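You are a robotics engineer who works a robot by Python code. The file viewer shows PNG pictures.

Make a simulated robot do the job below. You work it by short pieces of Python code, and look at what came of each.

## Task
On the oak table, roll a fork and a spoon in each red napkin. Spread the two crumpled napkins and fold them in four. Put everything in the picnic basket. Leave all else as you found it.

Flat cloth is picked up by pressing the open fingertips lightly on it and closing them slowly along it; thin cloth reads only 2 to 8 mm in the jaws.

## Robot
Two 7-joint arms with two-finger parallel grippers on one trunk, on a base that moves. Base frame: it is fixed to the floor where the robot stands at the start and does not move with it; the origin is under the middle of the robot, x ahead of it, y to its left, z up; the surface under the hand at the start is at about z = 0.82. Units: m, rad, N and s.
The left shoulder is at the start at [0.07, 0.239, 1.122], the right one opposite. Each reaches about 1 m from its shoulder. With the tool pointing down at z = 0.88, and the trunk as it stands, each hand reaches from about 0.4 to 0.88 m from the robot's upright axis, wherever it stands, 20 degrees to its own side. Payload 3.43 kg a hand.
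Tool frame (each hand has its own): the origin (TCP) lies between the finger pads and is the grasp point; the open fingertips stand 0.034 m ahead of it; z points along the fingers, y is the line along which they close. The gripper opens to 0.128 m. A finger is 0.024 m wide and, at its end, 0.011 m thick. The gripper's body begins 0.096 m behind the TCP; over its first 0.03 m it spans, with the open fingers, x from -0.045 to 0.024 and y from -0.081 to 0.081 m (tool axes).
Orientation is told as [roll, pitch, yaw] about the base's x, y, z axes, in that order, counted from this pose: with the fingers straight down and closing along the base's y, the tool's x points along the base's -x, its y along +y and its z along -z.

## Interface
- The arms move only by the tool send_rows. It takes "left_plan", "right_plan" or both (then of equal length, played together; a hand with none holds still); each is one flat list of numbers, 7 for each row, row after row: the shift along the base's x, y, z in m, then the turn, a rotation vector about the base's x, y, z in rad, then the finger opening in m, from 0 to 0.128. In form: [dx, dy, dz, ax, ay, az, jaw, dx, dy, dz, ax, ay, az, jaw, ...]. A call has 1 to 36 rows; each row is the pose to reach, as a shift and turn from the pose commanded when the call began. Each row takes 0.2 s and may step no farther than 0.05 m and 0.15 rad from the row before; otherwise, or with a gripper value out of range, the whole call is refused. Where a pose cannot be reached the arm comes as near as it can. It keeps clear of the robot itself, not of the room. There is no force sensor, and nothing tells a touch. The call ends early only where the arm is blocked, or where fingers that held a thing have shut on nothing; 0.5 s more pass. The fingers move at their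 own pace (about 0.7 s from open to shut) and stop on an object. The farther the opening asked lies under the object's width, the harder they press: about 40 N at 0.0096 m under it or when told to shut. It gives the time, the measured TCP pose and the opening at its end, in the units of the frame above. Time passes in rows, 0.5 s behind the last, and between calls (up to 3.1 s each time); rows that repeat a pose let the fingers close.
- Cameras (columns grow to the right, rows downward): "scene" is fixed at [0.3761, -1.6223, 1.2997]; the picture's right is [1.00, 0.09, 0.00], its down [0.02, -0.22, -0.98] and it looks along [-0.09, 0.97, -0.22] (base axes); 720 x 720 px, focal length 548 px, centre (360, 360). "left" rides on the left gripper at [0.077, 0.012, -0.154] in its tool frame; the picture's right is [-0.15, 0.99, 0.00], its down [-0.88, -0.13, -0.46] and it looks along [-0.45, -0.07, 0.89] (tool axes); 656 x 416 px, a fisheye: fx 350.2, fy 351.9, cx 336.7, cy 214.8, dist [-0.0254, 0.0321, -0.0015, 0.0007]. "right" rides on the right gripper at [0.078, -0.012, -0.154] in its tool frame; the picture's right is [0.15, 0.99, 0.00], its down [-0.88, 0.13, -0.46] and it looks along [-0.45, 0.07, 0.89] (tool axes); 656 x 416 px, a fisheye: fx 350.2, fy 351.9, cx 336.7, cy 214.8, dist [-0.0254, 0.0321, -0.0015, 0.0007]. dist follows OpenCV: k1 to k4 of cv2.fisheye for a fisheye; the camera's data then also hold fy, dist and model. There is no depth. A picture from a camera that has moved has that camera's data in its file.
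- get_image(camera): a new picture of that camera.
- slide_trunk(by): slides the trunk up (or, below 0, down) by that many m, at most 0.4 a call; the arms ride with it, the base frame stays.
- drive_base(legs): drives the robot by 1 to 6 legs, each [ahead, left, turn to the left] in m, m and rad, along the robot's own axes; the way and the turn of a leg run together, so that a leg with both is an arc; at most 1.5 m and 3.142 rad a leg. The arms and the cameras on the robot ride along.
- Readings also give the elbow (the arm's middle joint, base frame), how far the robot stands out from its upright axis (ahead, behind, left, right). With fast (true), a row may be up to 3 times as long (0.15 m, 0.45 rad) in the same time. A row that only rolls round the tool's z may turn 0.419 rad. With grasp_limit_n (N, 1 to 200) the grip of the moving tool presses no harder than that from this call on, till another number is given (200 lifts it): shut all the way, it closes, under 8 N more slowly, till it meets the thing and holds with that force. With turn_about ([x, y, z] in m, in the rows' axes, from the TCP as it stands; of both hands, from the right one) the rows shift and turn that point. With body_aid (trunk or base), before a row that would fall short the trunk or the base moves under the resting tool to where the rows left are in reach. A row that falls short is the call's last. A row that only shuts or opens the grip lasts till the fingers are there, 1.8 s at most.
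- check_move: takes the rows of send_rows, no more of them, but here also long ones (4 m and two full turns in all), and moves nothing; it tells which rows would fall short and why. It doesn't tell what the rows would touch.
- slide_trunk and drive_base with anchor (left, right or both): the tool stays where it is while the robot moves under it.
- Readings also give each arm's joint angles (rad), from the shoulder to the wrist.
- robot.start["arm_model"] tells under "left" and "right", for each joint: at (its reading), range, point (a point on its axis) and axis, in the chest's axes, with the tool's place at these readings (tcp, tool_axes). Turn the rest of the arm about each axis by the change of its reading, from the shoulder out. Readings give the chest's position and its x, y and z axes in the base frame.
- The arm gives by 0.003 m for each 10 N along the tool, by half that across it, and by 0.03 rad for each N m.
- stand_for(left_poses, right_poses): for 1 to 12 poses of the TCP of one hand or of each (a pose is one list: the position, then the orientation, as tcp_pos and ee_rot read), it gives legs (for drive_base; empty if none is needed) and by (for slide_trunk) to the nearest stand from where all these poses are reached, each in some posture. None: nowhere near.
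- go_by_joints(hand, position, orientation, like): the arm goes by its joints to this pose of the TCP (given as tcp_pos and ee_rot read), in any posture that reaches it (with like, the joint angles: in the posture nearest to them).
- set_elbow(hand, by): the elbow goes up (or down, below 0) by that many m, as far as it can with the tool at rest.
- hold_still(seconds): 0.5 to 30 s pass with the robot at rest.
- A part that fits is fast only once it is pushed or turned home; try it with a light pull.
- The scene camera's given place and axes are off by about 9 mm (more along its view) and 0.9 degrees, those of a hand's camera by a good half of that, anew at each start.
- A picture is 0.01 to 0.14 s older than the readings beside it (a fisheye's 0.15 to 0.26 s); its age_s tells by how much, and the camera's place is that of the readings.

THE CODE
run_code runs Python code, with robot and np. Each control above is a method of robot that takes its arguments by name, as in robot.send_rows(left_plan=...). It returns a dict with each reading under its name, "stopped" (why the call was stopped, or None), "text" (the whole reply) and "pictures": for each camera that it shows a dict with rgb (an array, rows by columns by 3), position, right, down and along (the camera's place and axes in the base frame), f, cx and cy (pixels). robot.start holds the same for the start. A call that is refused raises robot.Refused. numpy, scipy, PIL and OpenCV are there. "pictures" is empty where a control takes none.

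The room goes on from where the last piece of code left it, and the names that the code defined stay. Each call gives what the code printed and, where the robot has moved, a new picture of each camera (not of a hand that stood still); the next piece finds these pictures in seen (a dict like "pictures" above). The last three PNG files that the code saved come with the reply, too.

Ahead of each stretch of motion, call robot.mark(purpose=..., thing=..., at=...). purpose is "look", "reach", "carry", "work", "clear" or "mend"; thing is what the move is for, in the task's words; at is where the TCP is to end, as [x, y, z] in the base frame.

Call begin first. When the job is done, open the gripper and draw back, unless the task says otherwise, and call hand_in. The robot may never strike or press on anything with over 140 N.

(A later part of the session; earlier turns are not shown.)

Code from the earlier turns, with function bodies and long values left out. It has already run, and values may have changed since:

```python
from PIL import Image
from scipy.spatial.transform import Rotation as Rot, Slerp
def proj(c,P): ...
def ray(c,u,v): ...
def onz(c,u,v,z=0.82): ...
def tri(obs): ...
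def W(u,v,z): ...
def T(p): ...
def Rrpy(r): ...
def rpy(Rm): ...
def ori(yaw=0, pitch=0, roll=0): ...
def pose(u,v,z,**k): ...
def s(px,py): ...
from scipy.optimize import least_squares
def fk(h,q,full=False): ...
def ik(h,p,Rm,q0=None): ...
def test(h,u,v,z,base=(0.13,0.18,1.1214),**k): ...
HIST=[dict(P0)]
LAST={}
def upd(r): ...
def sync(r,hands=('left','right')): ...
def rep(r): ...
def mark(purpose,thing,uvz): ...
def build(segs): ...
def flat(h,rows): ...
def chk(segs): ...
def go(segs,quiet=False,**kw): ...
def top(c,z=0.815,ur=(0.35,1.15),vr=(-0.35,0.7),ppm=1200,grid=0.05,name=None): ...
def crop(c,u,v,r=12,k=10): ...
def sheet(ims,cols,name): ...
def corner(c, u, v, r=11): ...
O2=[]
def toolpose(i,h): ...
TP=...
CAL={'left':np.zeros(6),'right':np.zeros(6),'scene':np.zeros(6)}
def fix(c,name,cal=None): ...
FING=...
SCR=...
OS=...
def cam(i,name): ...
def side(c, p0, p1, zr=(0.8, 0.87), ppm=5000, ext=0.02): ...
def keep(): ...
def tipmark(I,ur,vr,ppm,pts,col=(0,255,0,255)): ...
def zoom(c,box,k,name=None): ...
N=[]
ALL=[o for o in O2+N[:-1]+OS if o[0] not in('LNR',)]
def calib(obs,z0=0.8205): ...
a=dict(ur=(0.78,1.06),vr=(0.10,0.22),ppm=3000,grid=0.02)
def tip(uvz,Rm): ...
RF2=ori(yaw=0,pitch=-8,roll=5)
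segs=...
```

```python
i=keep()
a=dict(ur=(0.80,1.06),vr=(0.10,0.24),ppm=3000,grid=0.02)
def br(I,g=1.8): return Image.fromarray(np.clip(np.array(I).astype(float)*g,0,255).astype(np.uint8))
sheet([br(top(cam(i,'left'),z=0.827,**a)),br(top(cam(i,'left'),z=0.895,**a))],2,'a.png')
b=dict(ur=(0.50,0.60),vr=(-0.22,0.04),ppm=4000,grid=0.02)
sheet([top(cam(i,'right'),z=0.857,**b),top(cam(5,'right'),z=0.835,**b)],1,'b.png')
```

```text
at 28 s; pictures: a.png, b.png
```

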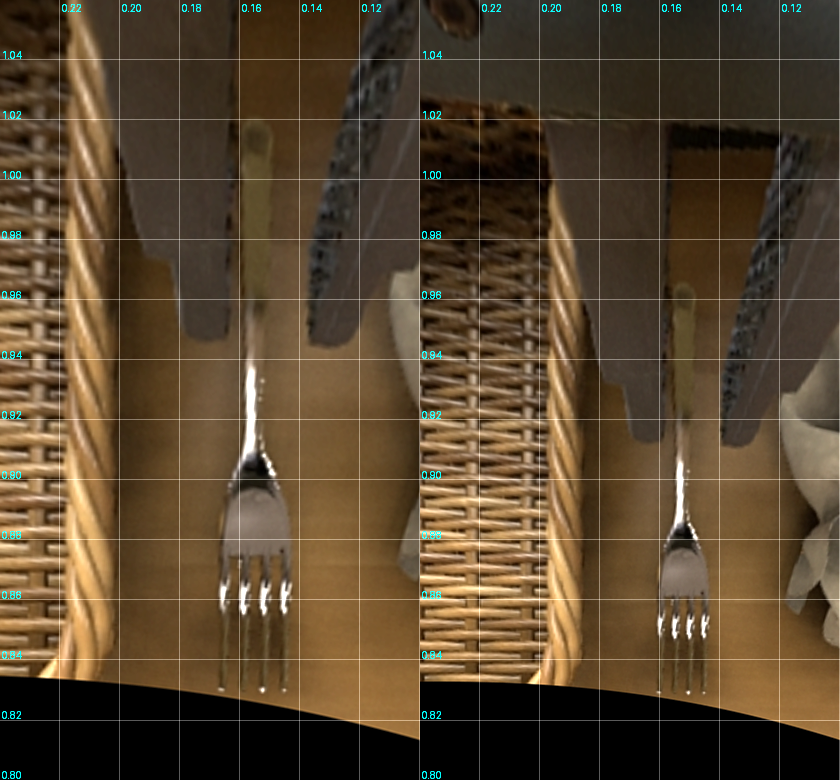

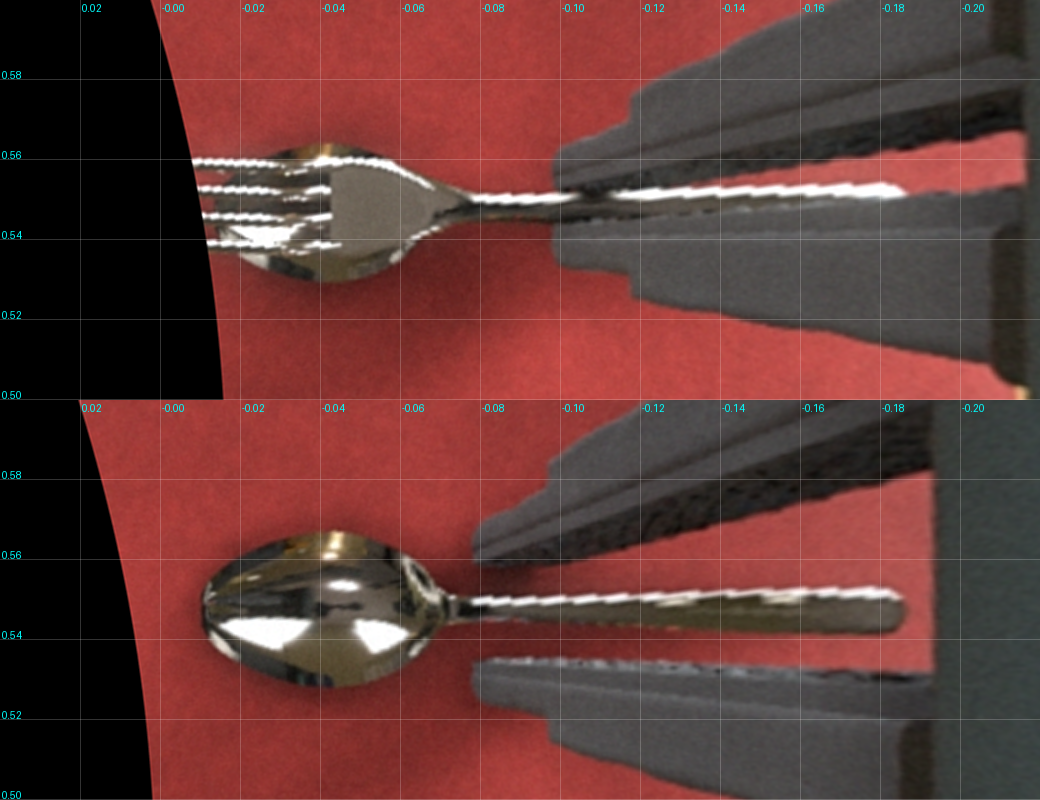

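```python
mark('reach','fork',tip((0.936,0.1555,0.824),RF2))
r=go([dict(left=(tip((0.9345,0.1545,0.84),RF2),RF2,0.019),right=((0.5467,-0.110,0.875),None,None),step=0.02),
      dict(left=(tip((0.936,0.1555,0.8235),RF2),RF2,0.017),right=((0.5467,-0.110,0.8718),None,None),step=0.01),
      dict(left=(None,None,0.016)),
      dict(left=(None,None,0.0),right=(None,None,0.02),n=1),dict(left=(None,None,0.0),n=1)],grasp_limit_n=7)
```

```text
t 30.3 stopped: None
left uvz [0.9316 0.1526 0.8575] err mm [0.3 0.  0.5] rot err [ 0.003  0.001 -0.001] jaw 0.0073 q [ 1.58 -0.14 -1.71  0.56 -1.61  1.45 -2.43]
right uvz [ 0.5466 -0.1102  0.8715] err mm [-0.1 -0.2 -0.3] rot err [ 0.002 -0.003 -0.002] jaw 0.0195 q [ 1.65  1.1  -1.68  2.41 -1.58  1.52 -0.26]
at 30 s; pictures: scene, right, left
```

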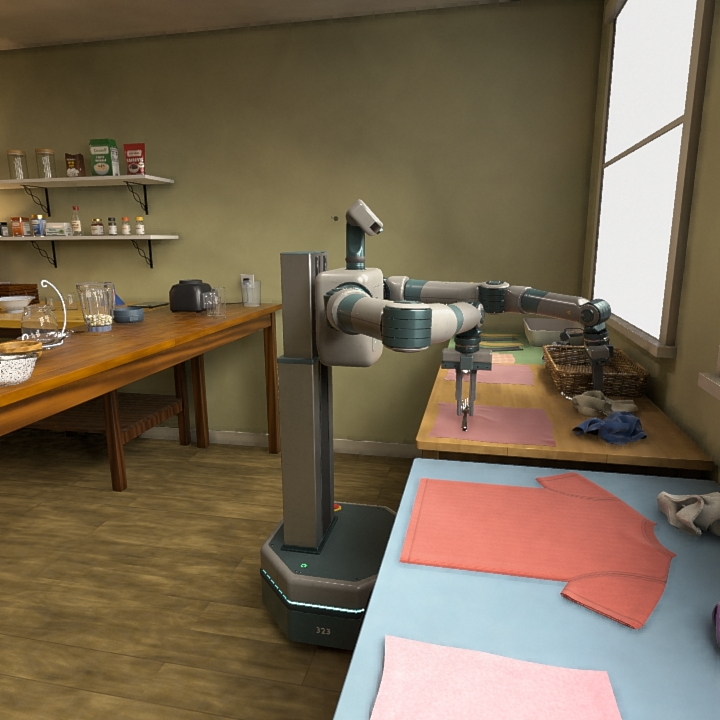

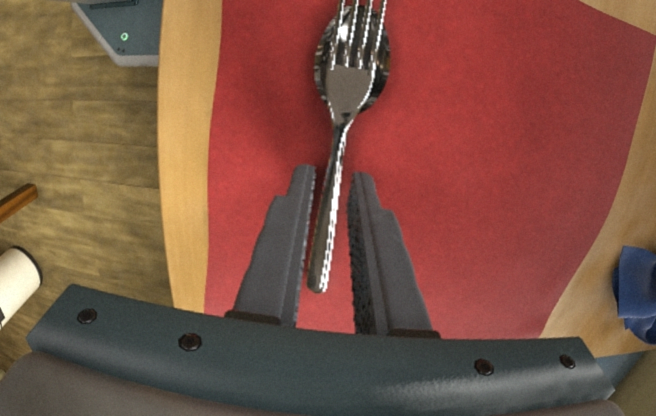

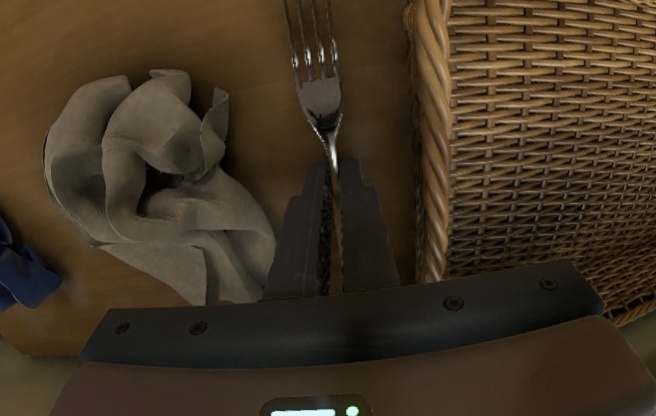

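```python
i=keep()
def rz(d): return Rot.from_euler('z',d,degrees=True).as_matrix()
print('rear table',np.round(T(onz(cam(0,'scene'),273,452,0)),2),np.round(T(onz(cam(0,'scene'),120,490,0)),2),np.round(T(onz(cam(0,'scene'),0,415,0.9)),2),np.round(T(onz(cam(0,'scene'),220,335,0.9)),2))
RP=rz(88)@ori(pitch=-8,roll=3)
mark('carry','fork',tip((0.547,0.467,0.8415),RP))
segs=[dict(left=(tip((0.925,0.150,0.90),RF2),None,None),right=((0.5467,-0.110,0.905),None,0.024),step=0.026),
      dict(left=(tip((0.86,0.165,0.935),RF2),rz(8)@RF2,None),right=((0.55,-0.10,0.935),ori(yaw=-75),0.03)),
      dict(left=(tip((0.66,0.36,0.925),RP),rz(62)@RF2,None),right=((0.58,-0.03,0.96),ori(yaw=-25),0.04)),
      dict(left=(tip((0.56,0.46,0.885),RP),rz(-3)@RP,None),right=((0.60,0.02,0.96),ori(yaw=0),0.04)),
      dict(left=(tip((0.547,0.467,0.858),RP),RP,None),step=0.02)]
chk(segs); r=go(segs)
```

```text
rear table [-0.67  1.49  0.  ] [-1.27  0.81  0.  ] [-0.53 -0.53  0.9 ] [-0.53  0.61  0.9 ]
18 rows: every row is in reach
t 35.2 stopped: None
left uvz [0.5489 0.4622 0.8923] err mm [ 0.3 -0.   0.7] rot err [ 0.002 -0.001 -0.   ] jaw 0.0073 q [ 1.78  0.96 -1.78  2.37 -1.5   1.6  -0.21]
right uvz [0.6007 0.0208 0.9598] err mm [ 0.7  0.8 -0.2] rot err [ 0.003  0.003 -0.002] jaw 0.0406 q [ 1.73  0.71 -1.52  2.2  -1.38  1.62 -1.64]
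at 35 s; pictures: scene, right, left
```

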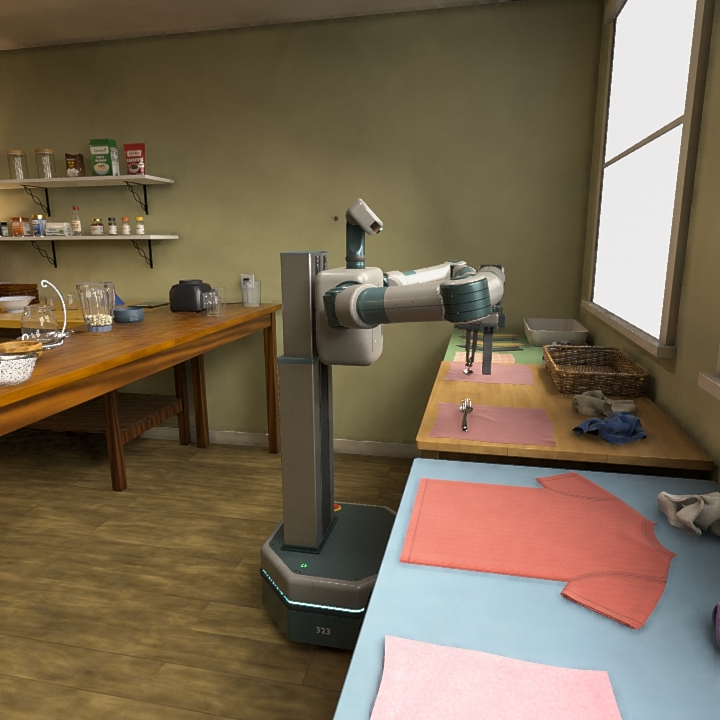

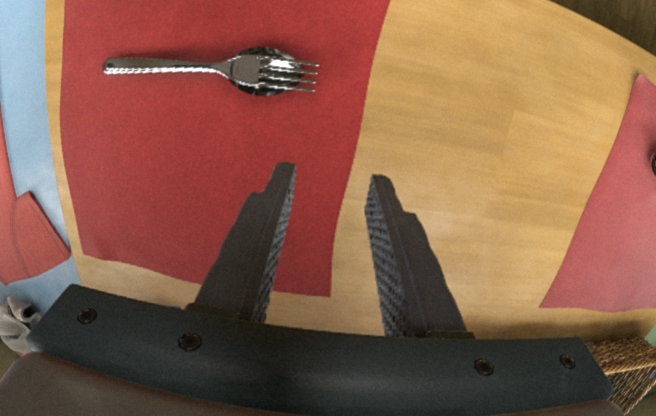

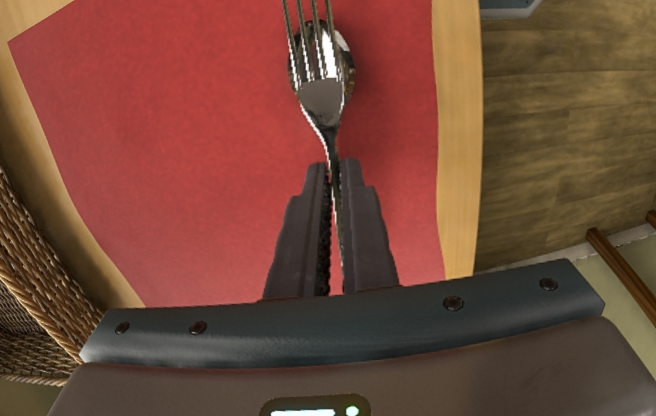

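```python
i=keep()
b=dict(ur=(0.50,0.60),vr=(0.34,0.60),ppm=4000,grid=0.02)
sheet([top(cam(i,'left'),z=0.862,**b),top(cam(i,'left'),z=0.835,**b),top(cam(7,'left'),z=0.832,**b)],1,'a.png')
top(cam(i,'right'),z=0.8205,ur=(0.42,0.80),vr=(-0.3,0.35),ppm=2000,grid=0.02,name='b.png')
```

```text
at 35 s; pictures: a.png, b.png
```

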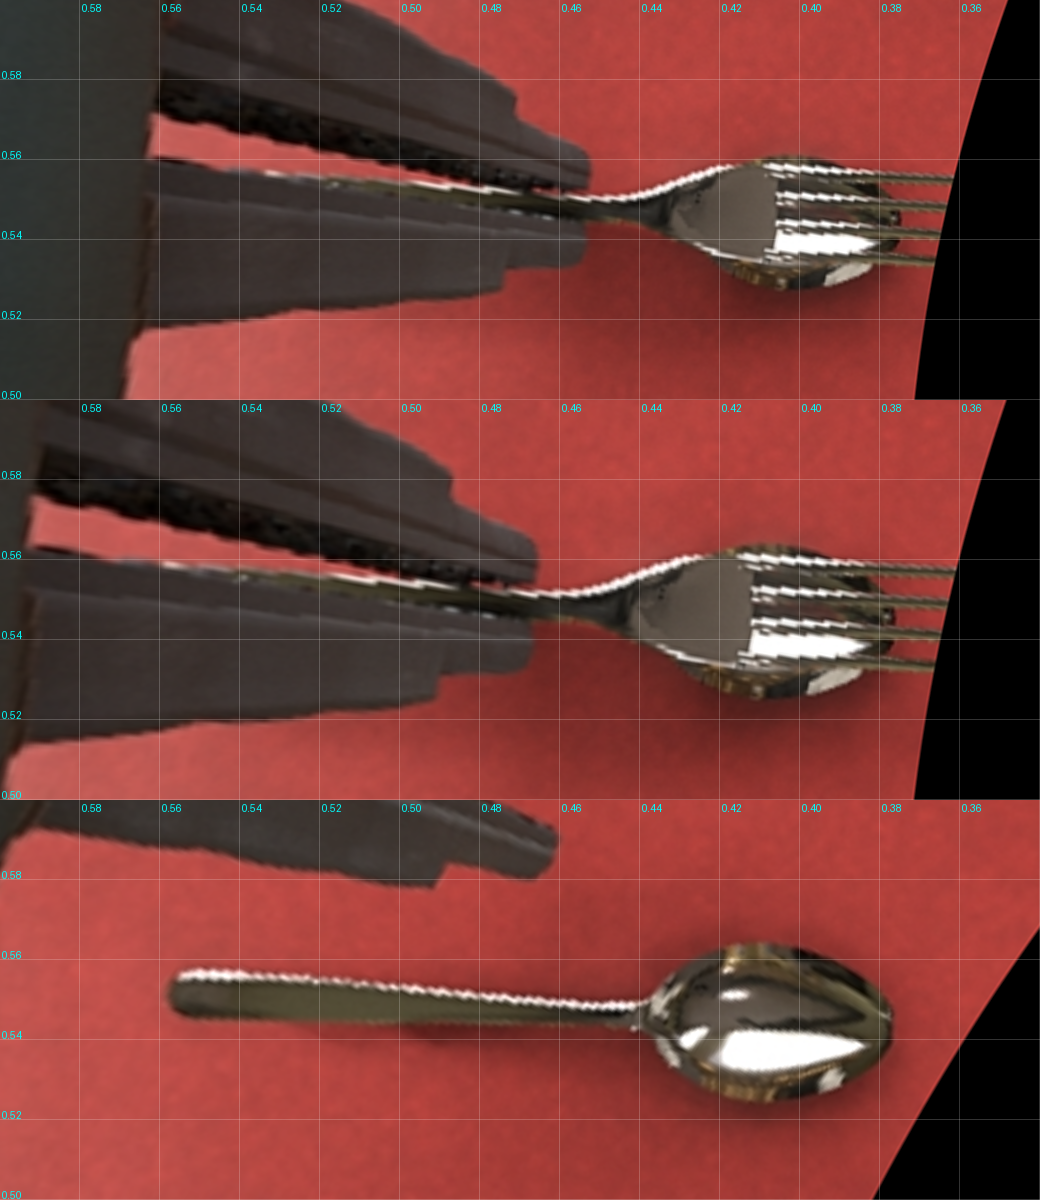

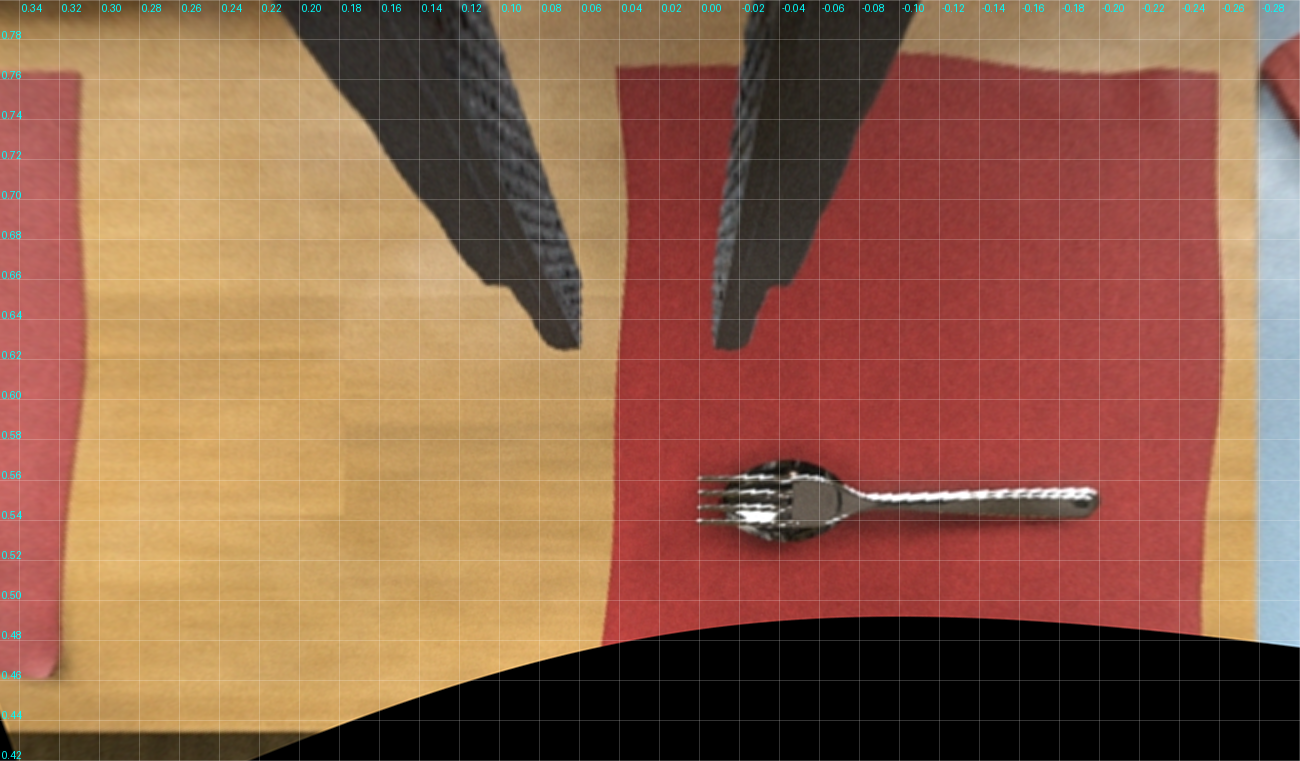

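```python
r=go([dict(left=(tip((0.5457,0.466,0.8418),RP),RP,None),step=0.008),dict(left=(None,None,None)),dict(left=(None,None,0.02),n=1)],quiet=True)
mark('clear','fork',(0.66,0.31,0.96))
r=go([dict(left=(tip((0.5457,0.463,0.875),RP),RP,0.024),step=0.017),
      dict(left=((0.58,0.42,0.945),ori(yaw=65),0.03),right=((0.62,0.03,0.96),None,None)),
      dict(left=((0.67,0.31,0.96),ori(yaw=0),0.04),right=((0.67,0.05,0.96),None,None))])
def base_uv(): 
    x,y,a=LAST['robot x, y, heading']; return T([x,y,0])[:2],a
def drive_to(u,v,**kw):
    x,y,a=LAST['robot x, y, heading']; d=W(u,v,0)-[x,y,0]
    r=robot.drive_base(legs=[[float(d[0]*np.cos(a)+d[1]*np.sin(a)),float(-d[0]*np.sin(a)+d[1]*np.cos(a)),0.0]],**kw)
    sync(r); rep(r); print('base',base_uv()); return r
mark('reach','left red napkin',(0.52,0.598,0.96))
r=drive_to(-0.02,0.468)
```

```text
t 40.5 stopped: None
left uvz [0.67   0.3092 0.9603] err mm [ 0.  -0.8  0.3] rot err [ 0.002 -0.002 -0.002] jaw 0.0403 q [ 1.76  0.59 -1.59  1.96 -1.4   1.59 -1.78]
right uvz [0.6701 0.0501 0.9593] err mm [ 0.1  0.1 -0.7] rot err [ 0.003  0.003 -0.002] jaw 0.0406 q [ 1.71  0.6  -1.52  1.96 -1.42  1.64 -1.77]
t 43.1 stopped: None
left uvz [0.5219 0.5969 0.9606] err mm [0. 0. 0.] rot err [0. 0. 0.] jaw 0.0403 q [ 1.76  0.59 -1.59  1.96 -1.4   1.59 -1.78]
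right uvz [0.5217 0.3372 0.9599] err mm [0. 0. 0.] rot err [0. 0. 0.] jaw 0.0406 q [ 1.71  0.6  -1.52  1.96 -1.42  1.64 -1.77]
base (array([-0.02124018,  0.46880102]), -0.123)
at 43 s; pictures: scene, right, left
```

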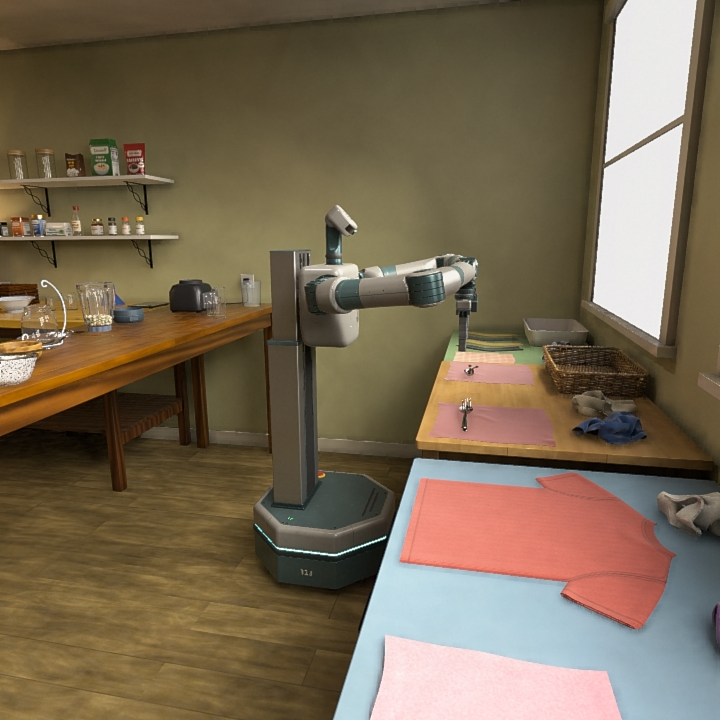

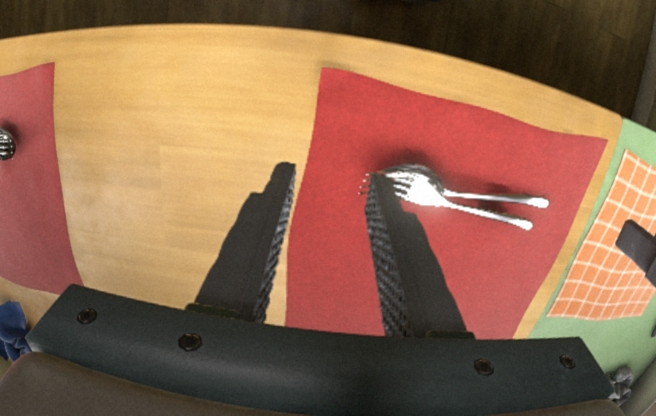

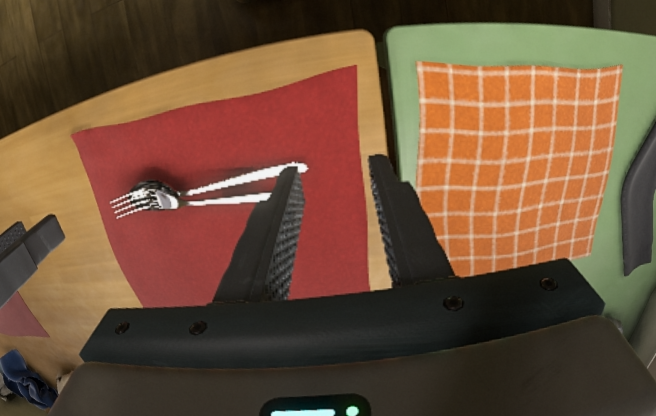

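```python
i=keep()
b=dict(ur=(0.42,0.64),vr=(0.28,0.68),ppm=2500,grid=0.02)
sheet([top(cam(i,'left'),z=0.8215,**b),top(cam(i,'right'),z=0.8215,**b)],1,'a.png')
cl,cr=cam(i,'left'),cam(i,'right')
def TR(obs):
    P,e=tri(obs); return np.round(T(P),4),[x.tolist() for x in e]
print(TR([(cl,*corner(HIST[i]['left'],72,133)),(cr,*corner(HIST[i]['right'],322,67))]))
print(TR([(cl,*corner(HIST[i]['left'],357,66)),(cr,*corner(HIST[i]['right'],607,140))]))
sheet([zoom(HIST[i]['left'],(90,150,320,240),5),zoom(HIST[i]['right'],(340,150,570,240),5),zoom(HIST[i]['scene'],(440,355,540,390),11)],1,'b.png')
```

```text
(array([0.4617, 0.3206, 0.8251]), [[0.0, 0.0], [0.0, -0.0]])
(array([0.4637, 0.6232, 0.8196]), [[-0.1, -0.5], [-0.1, 0.4]])
at 43 s; pictures: a.png, b.png
```

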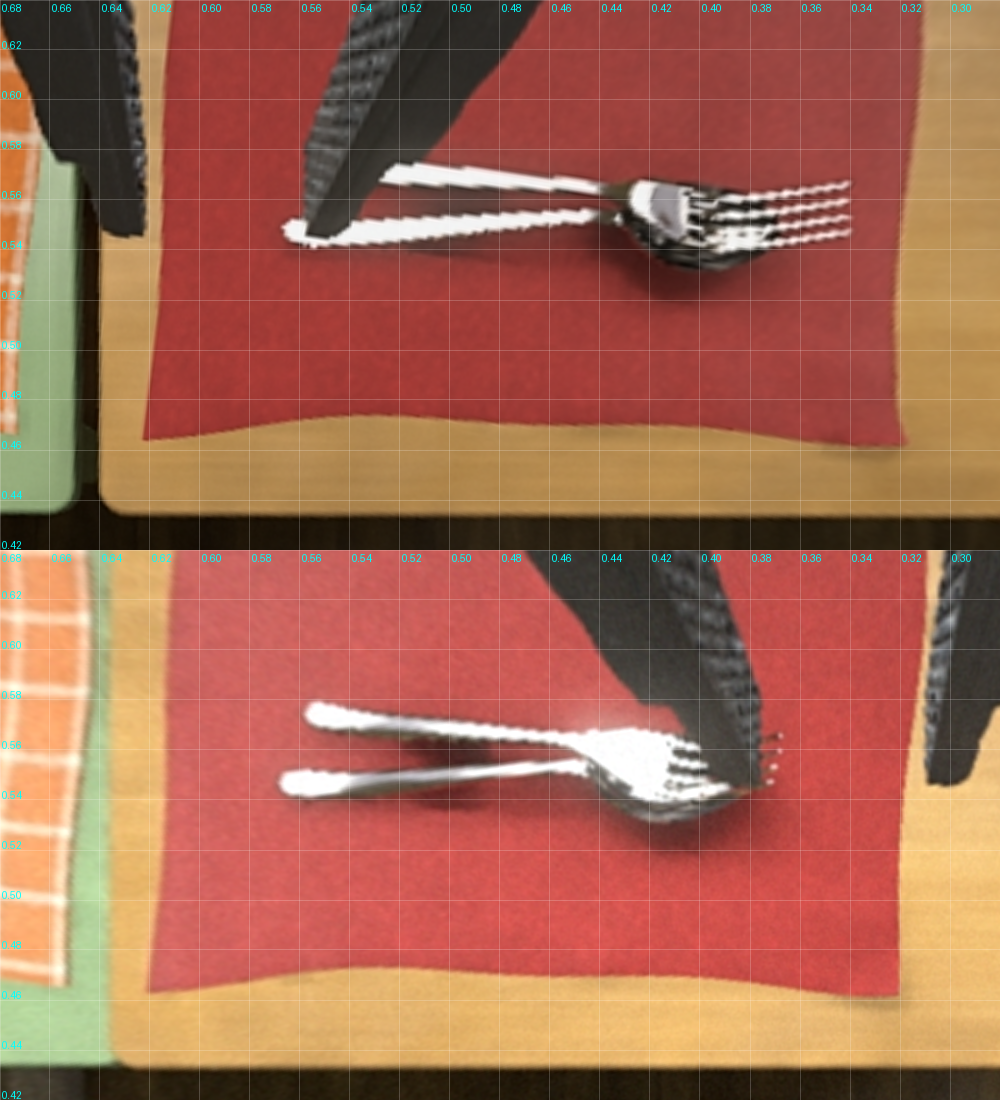

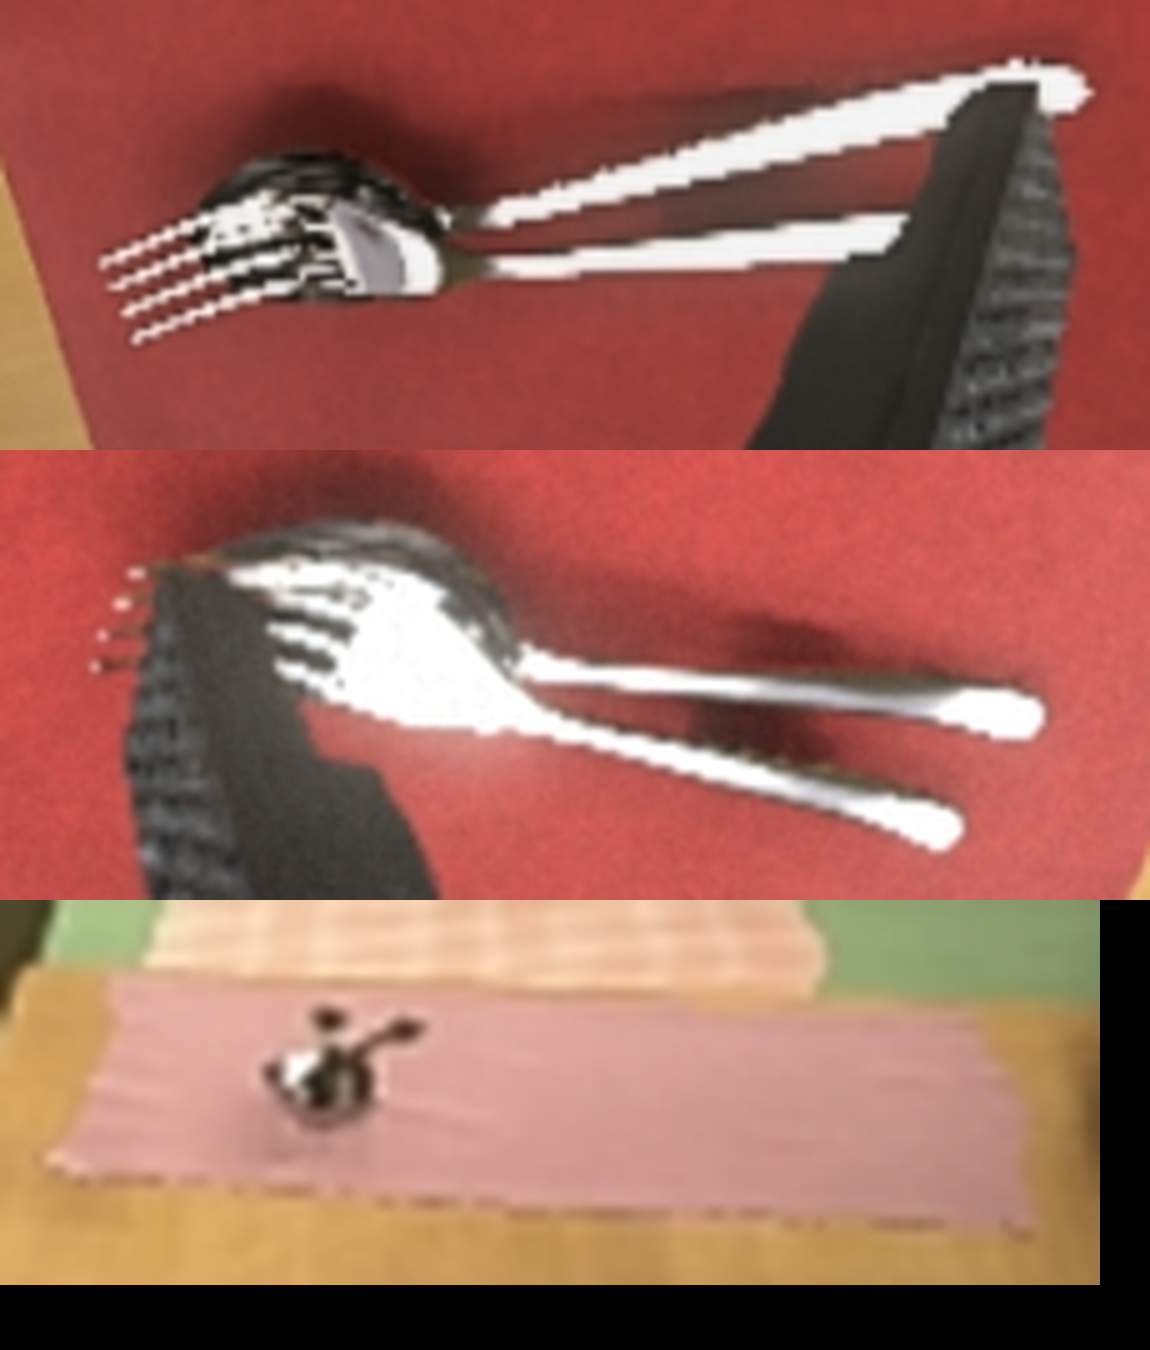

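```python
RD=ori()
mark('reach','left red napkin',(0.479,0.596,0.854))
segs=[dict(left=((0.481,0.596,0.88),RD,0.038),right=((0.477,0.347,0.88),RD,0.038)),
      dict(left=((0.481,0.596,0.854),None,None),right=((0.477,0.347,0.854),None,None),step=0.009),
      dict(left=(None,None,None),right=(None,None,None)),
      dict(left=((0.481,0.580,0.854),None,0.0),right=((0.477,0.363,0.854),None,0.0),n=7)]
chk(segs+[dict(left=(tip((0.53,0.58,0.88),ori(pitch=25)),ori(pitch=25),None),right=(tip((0.53,0.363,0.88),ori(pitch=25)),ori(pitch=25),None)),
 dict(left=(tip((0.585,0.58,0.845),ori(pitch=50)),ori(pitch=50),None),right=(tip((0.58,0.363,0.857),ori(pitch=50)),ori(pitch=50),None))])
r=go(segs,grasp_limit_n=25)
```

```text
22 rows: every row is in reach
t 46.3 stopped: None
left uvz [0.4812 0.5805 0.855 ] err mm [0.2 0.5 1. ] rot err [ 0.003 -0.    -0.004] jaw 0.0 q [ 1.61  0.57 -1.69  2.09 -1.6   1.47 -1.63]
right uvz [0.4773 0.3621 0.8549] err mm [ 0.3 -0.9  0.9] rot err [-0.002  0.002 -0.004] jaw 0.0 q [ 1.55  0.56 -1.62  2.1  -1.62  1.53 -1.6 ]
at 46 s; pictures: scene, right, left
```

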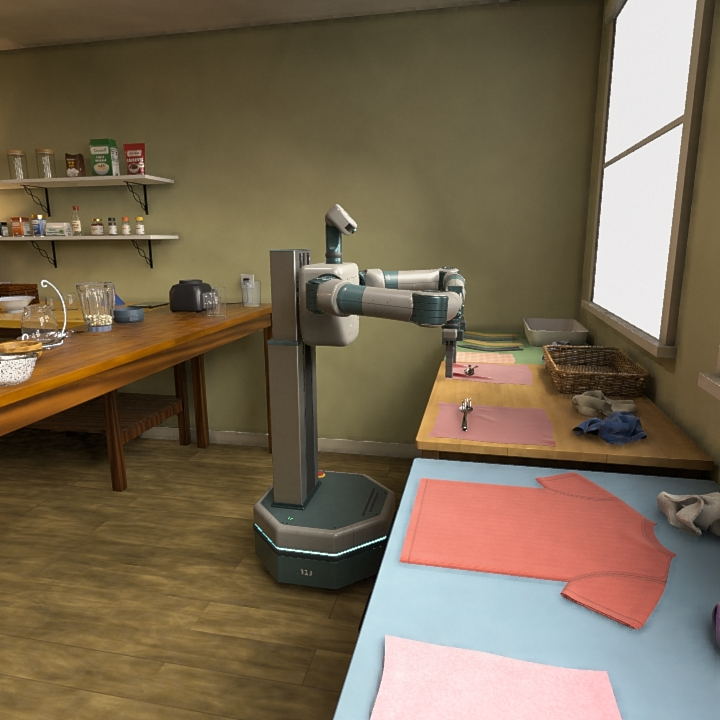

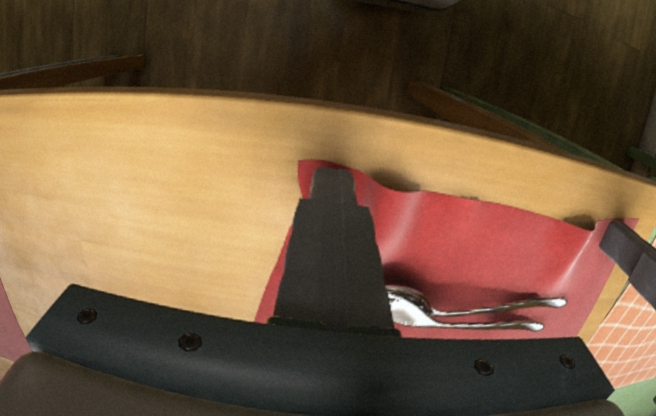

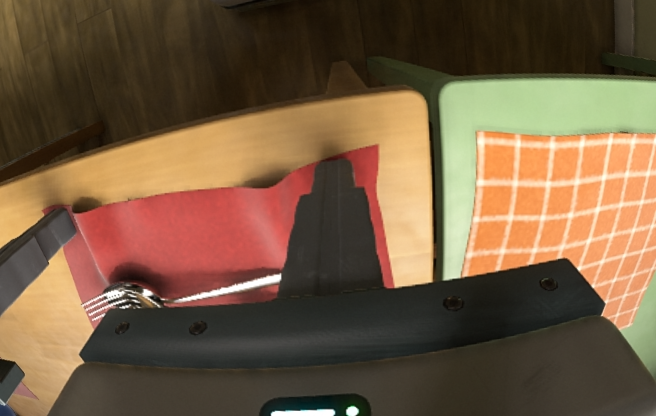

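```python
i=keep()
b=dict(ur=(0.42,0.60),vr=(0.28,0.68),ppm=3000,grid=0.02)
sheet([top(cam(i,'left'),z=0.8215,**b),top(cam(i,'right'),z=0.8215,**b)],1,'a.png')
sheet([zoom(HIST[i]['left'],(230,120,420,240),6),zoom(HIST[i]['right'],(270,130,460,250),6)],1,'b.png')
zoom(HIST[i]['scene'],(430,350,540,395),11,'c.png')
```

```text
at 46 s; pictures: a.png, b.png, c.png
```

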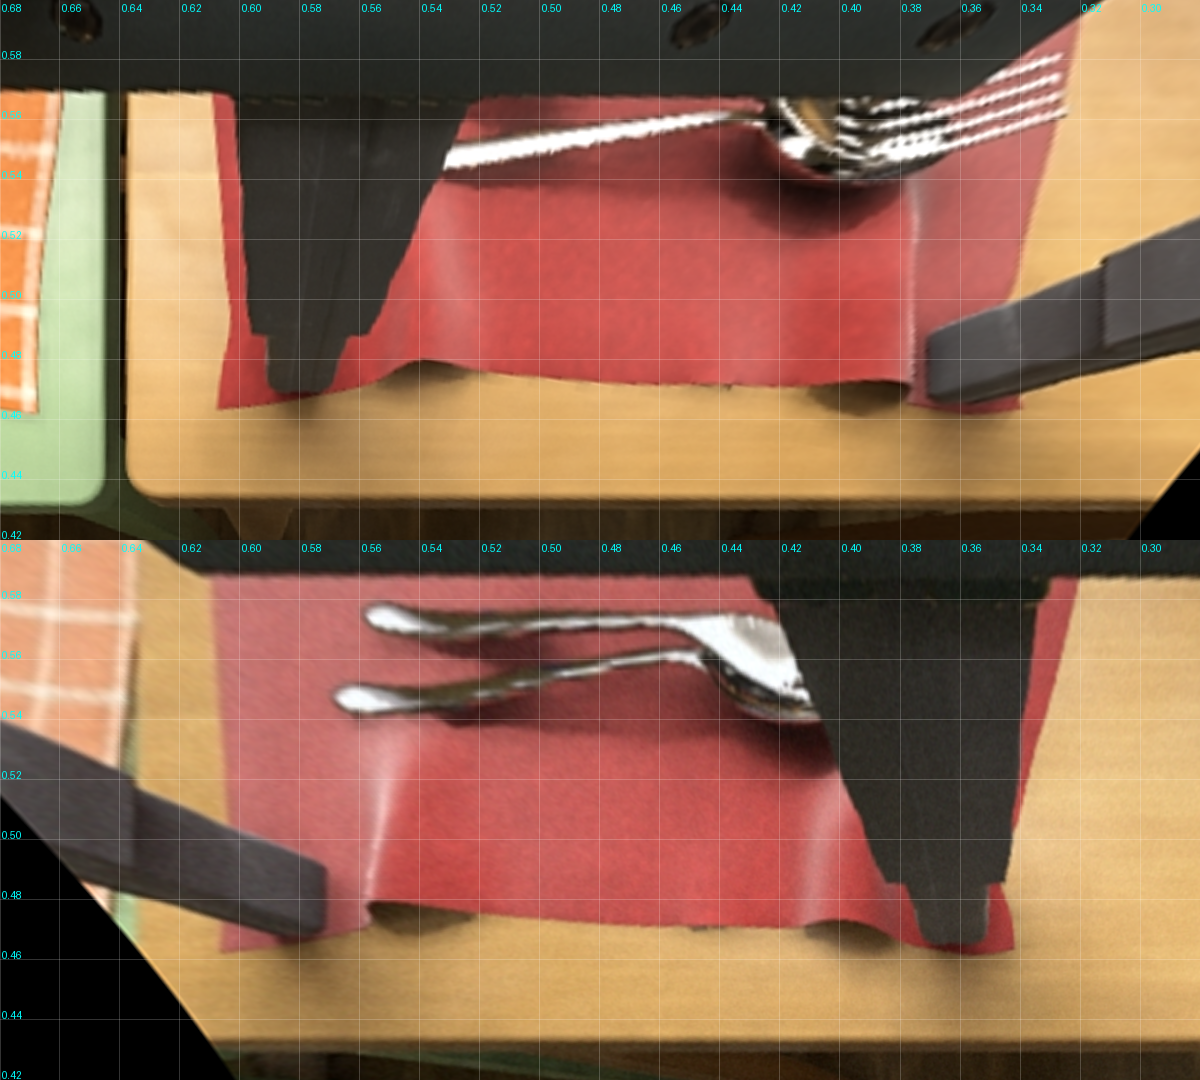

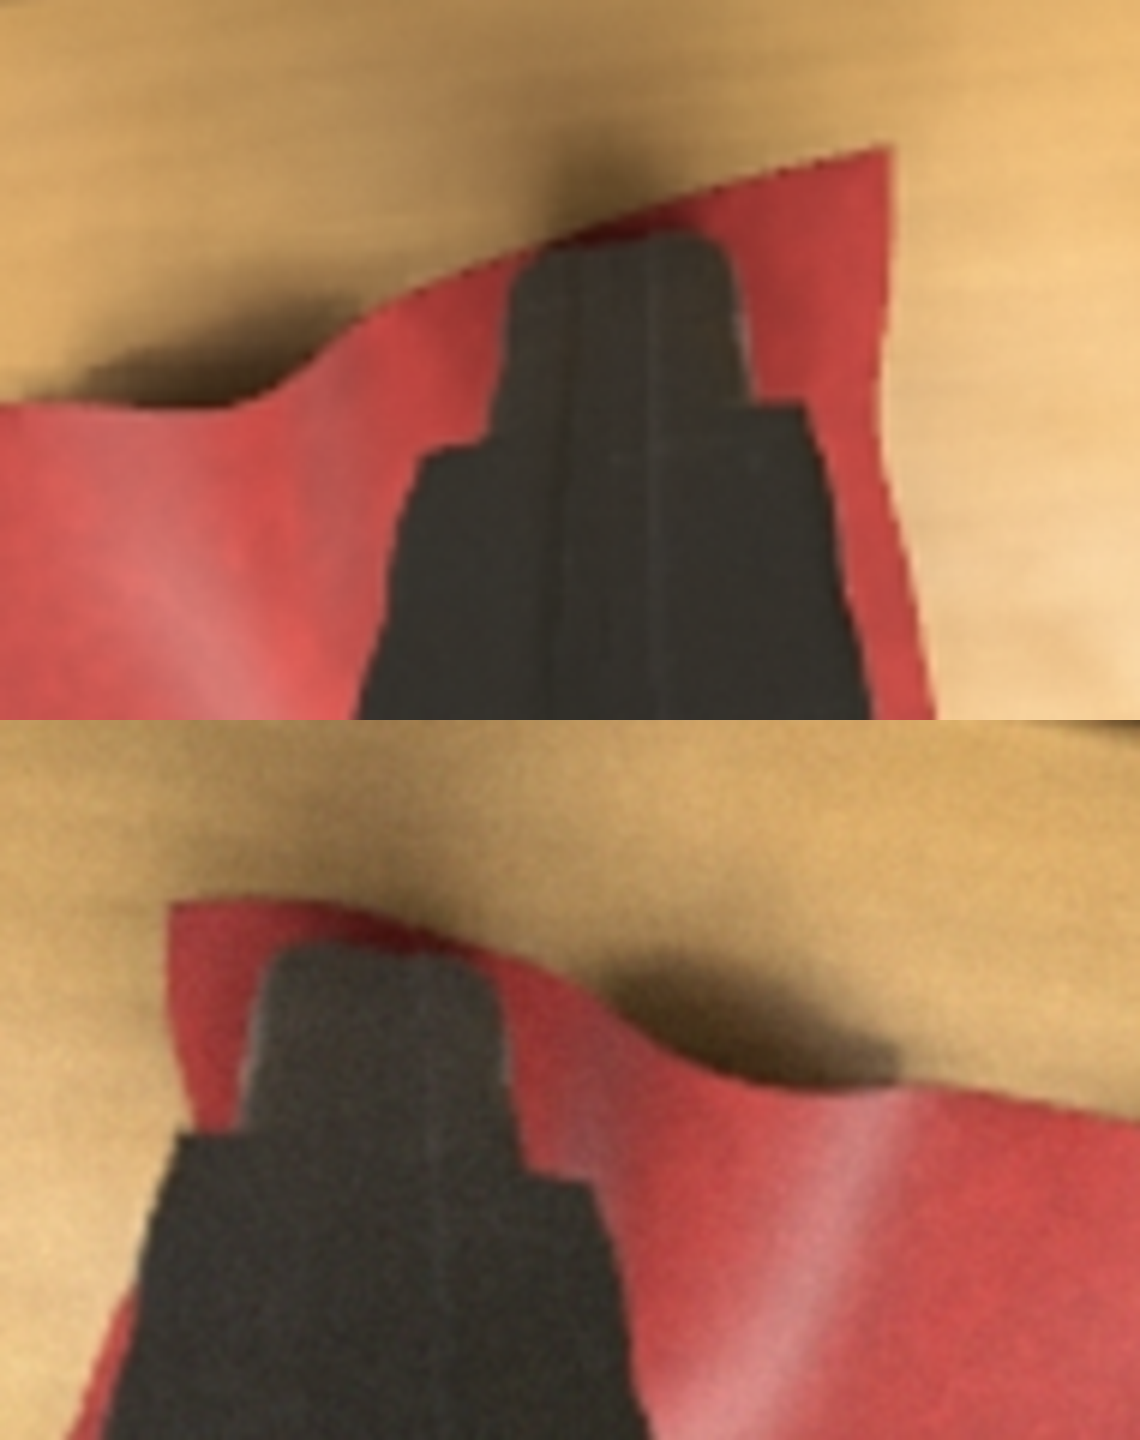

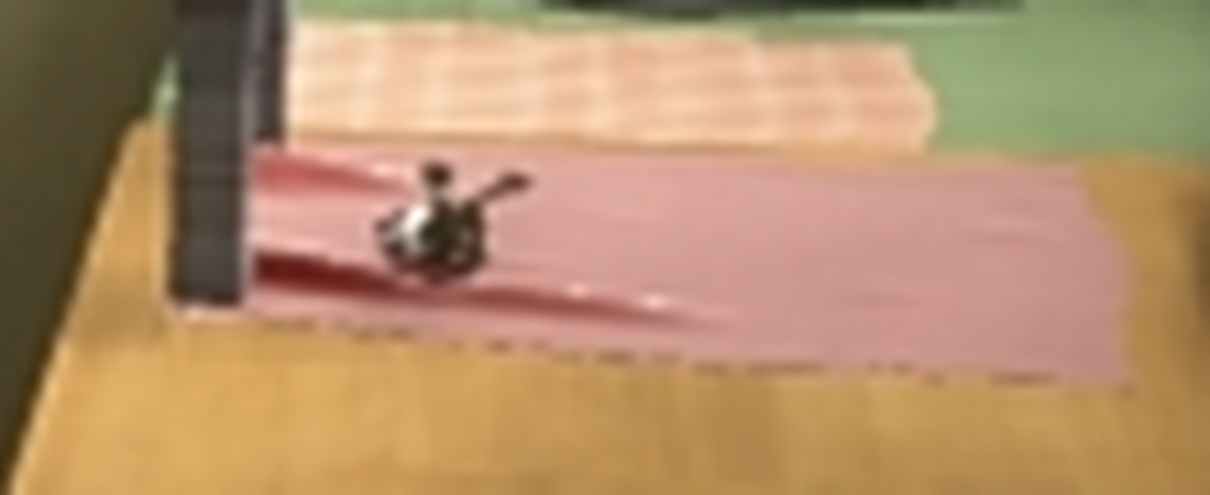

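```python
mark('mend','left red napkin',(0.481,0.572,0.853))
segs=[dict(left=((0.481,0.579,0.874),None,0.0),right=((0.479,0.365,0.874),None,0.0),step=0.02),
      dict(left=((0.483,0.562,0.874),None,0.066),right=((0.481,0.384,0.874),None,0.066),n=3),
      dict(left=((0.483,0.562,0.853),None,None),right=((0.481,0.384,0.853),None,None),step=0.008),
      dict(left=(None,None,None),right=(None,None,None)),
      dict(left=((0.483,0.573,0.853),None,0.0),right=((0.481,0.373,0.853),None,0.0),n=9)]
chk(segs)
```

```text
18 rows: every row is in reach
at 46 s; pictures: scene
```

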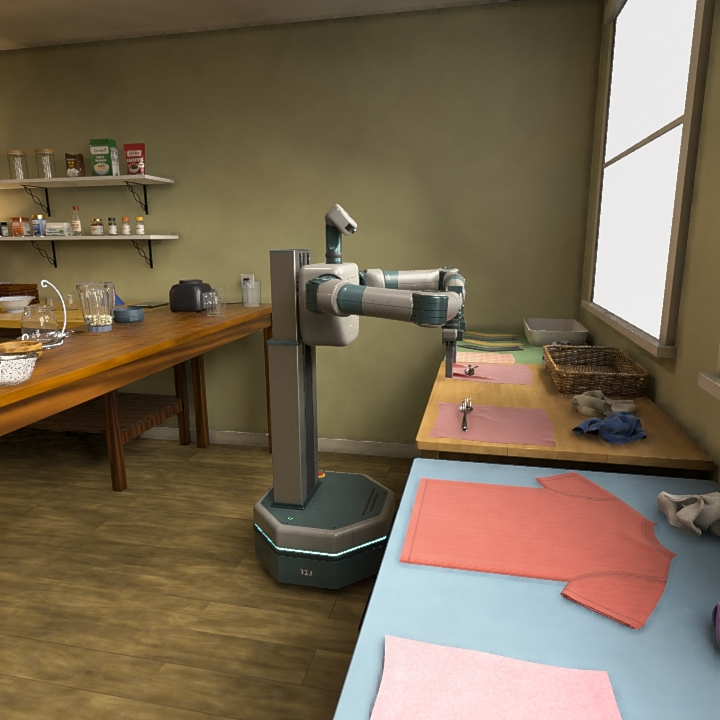

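```python
r=go(segs,grasp_limit_n=25)
```

```text
t 50.5 stopped: None
left uvz [0.4833 0.5707 0.8551] err mm [ 0.3 -2.3  2.1] rot err [-0.005 -0.002 -0.002] jaw 0.0026 q [ 1.6   0.56 -1.68  2.08 -1.6   1.47 -1.62]
right uvz [0.4813 0.3732 0.8548] err mm [0.3 0.2 1.8] rot err [ 0.002 -0.005 -0.006] jaw 0.0 q [ 1.54  0.54 -1.61  2.08 -1.63  1.54 -1.59]
at 51 s; pictures: scene, right, left
```

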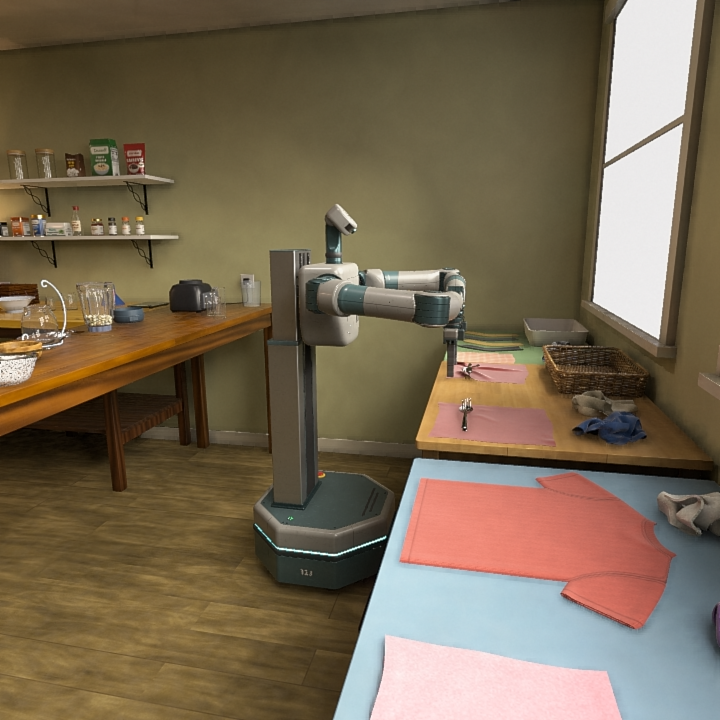

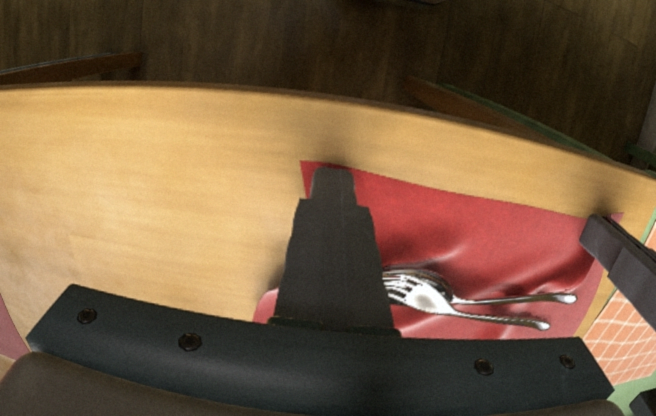

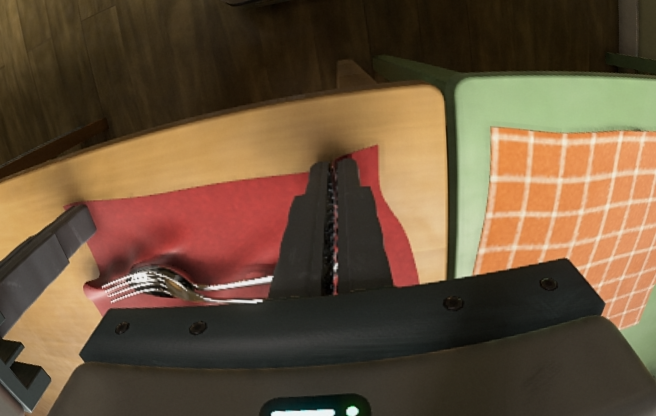

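```python
i=keep()
b=dict(ur=(0.42,0.60),vr=(0.28,0.68),ppm=3000,grid=0.02)
sheet([top(cam(i,'left'),z=0.8215,**b),top(cam(i,'right'),z=0.8215,**b)],1,'a.png')
sheet([zoom(HIST[i]['left'],(60,120,420,320),3.4),zoom(HIST[i]['right'],(240,140,640,350),3.1)],1,'b.png')
zoom(HIST[i]['scene'],(430,350,540,395),11,'c.png')
```

```text
at 51 s; pictures: a.png, b.png, c.png
```

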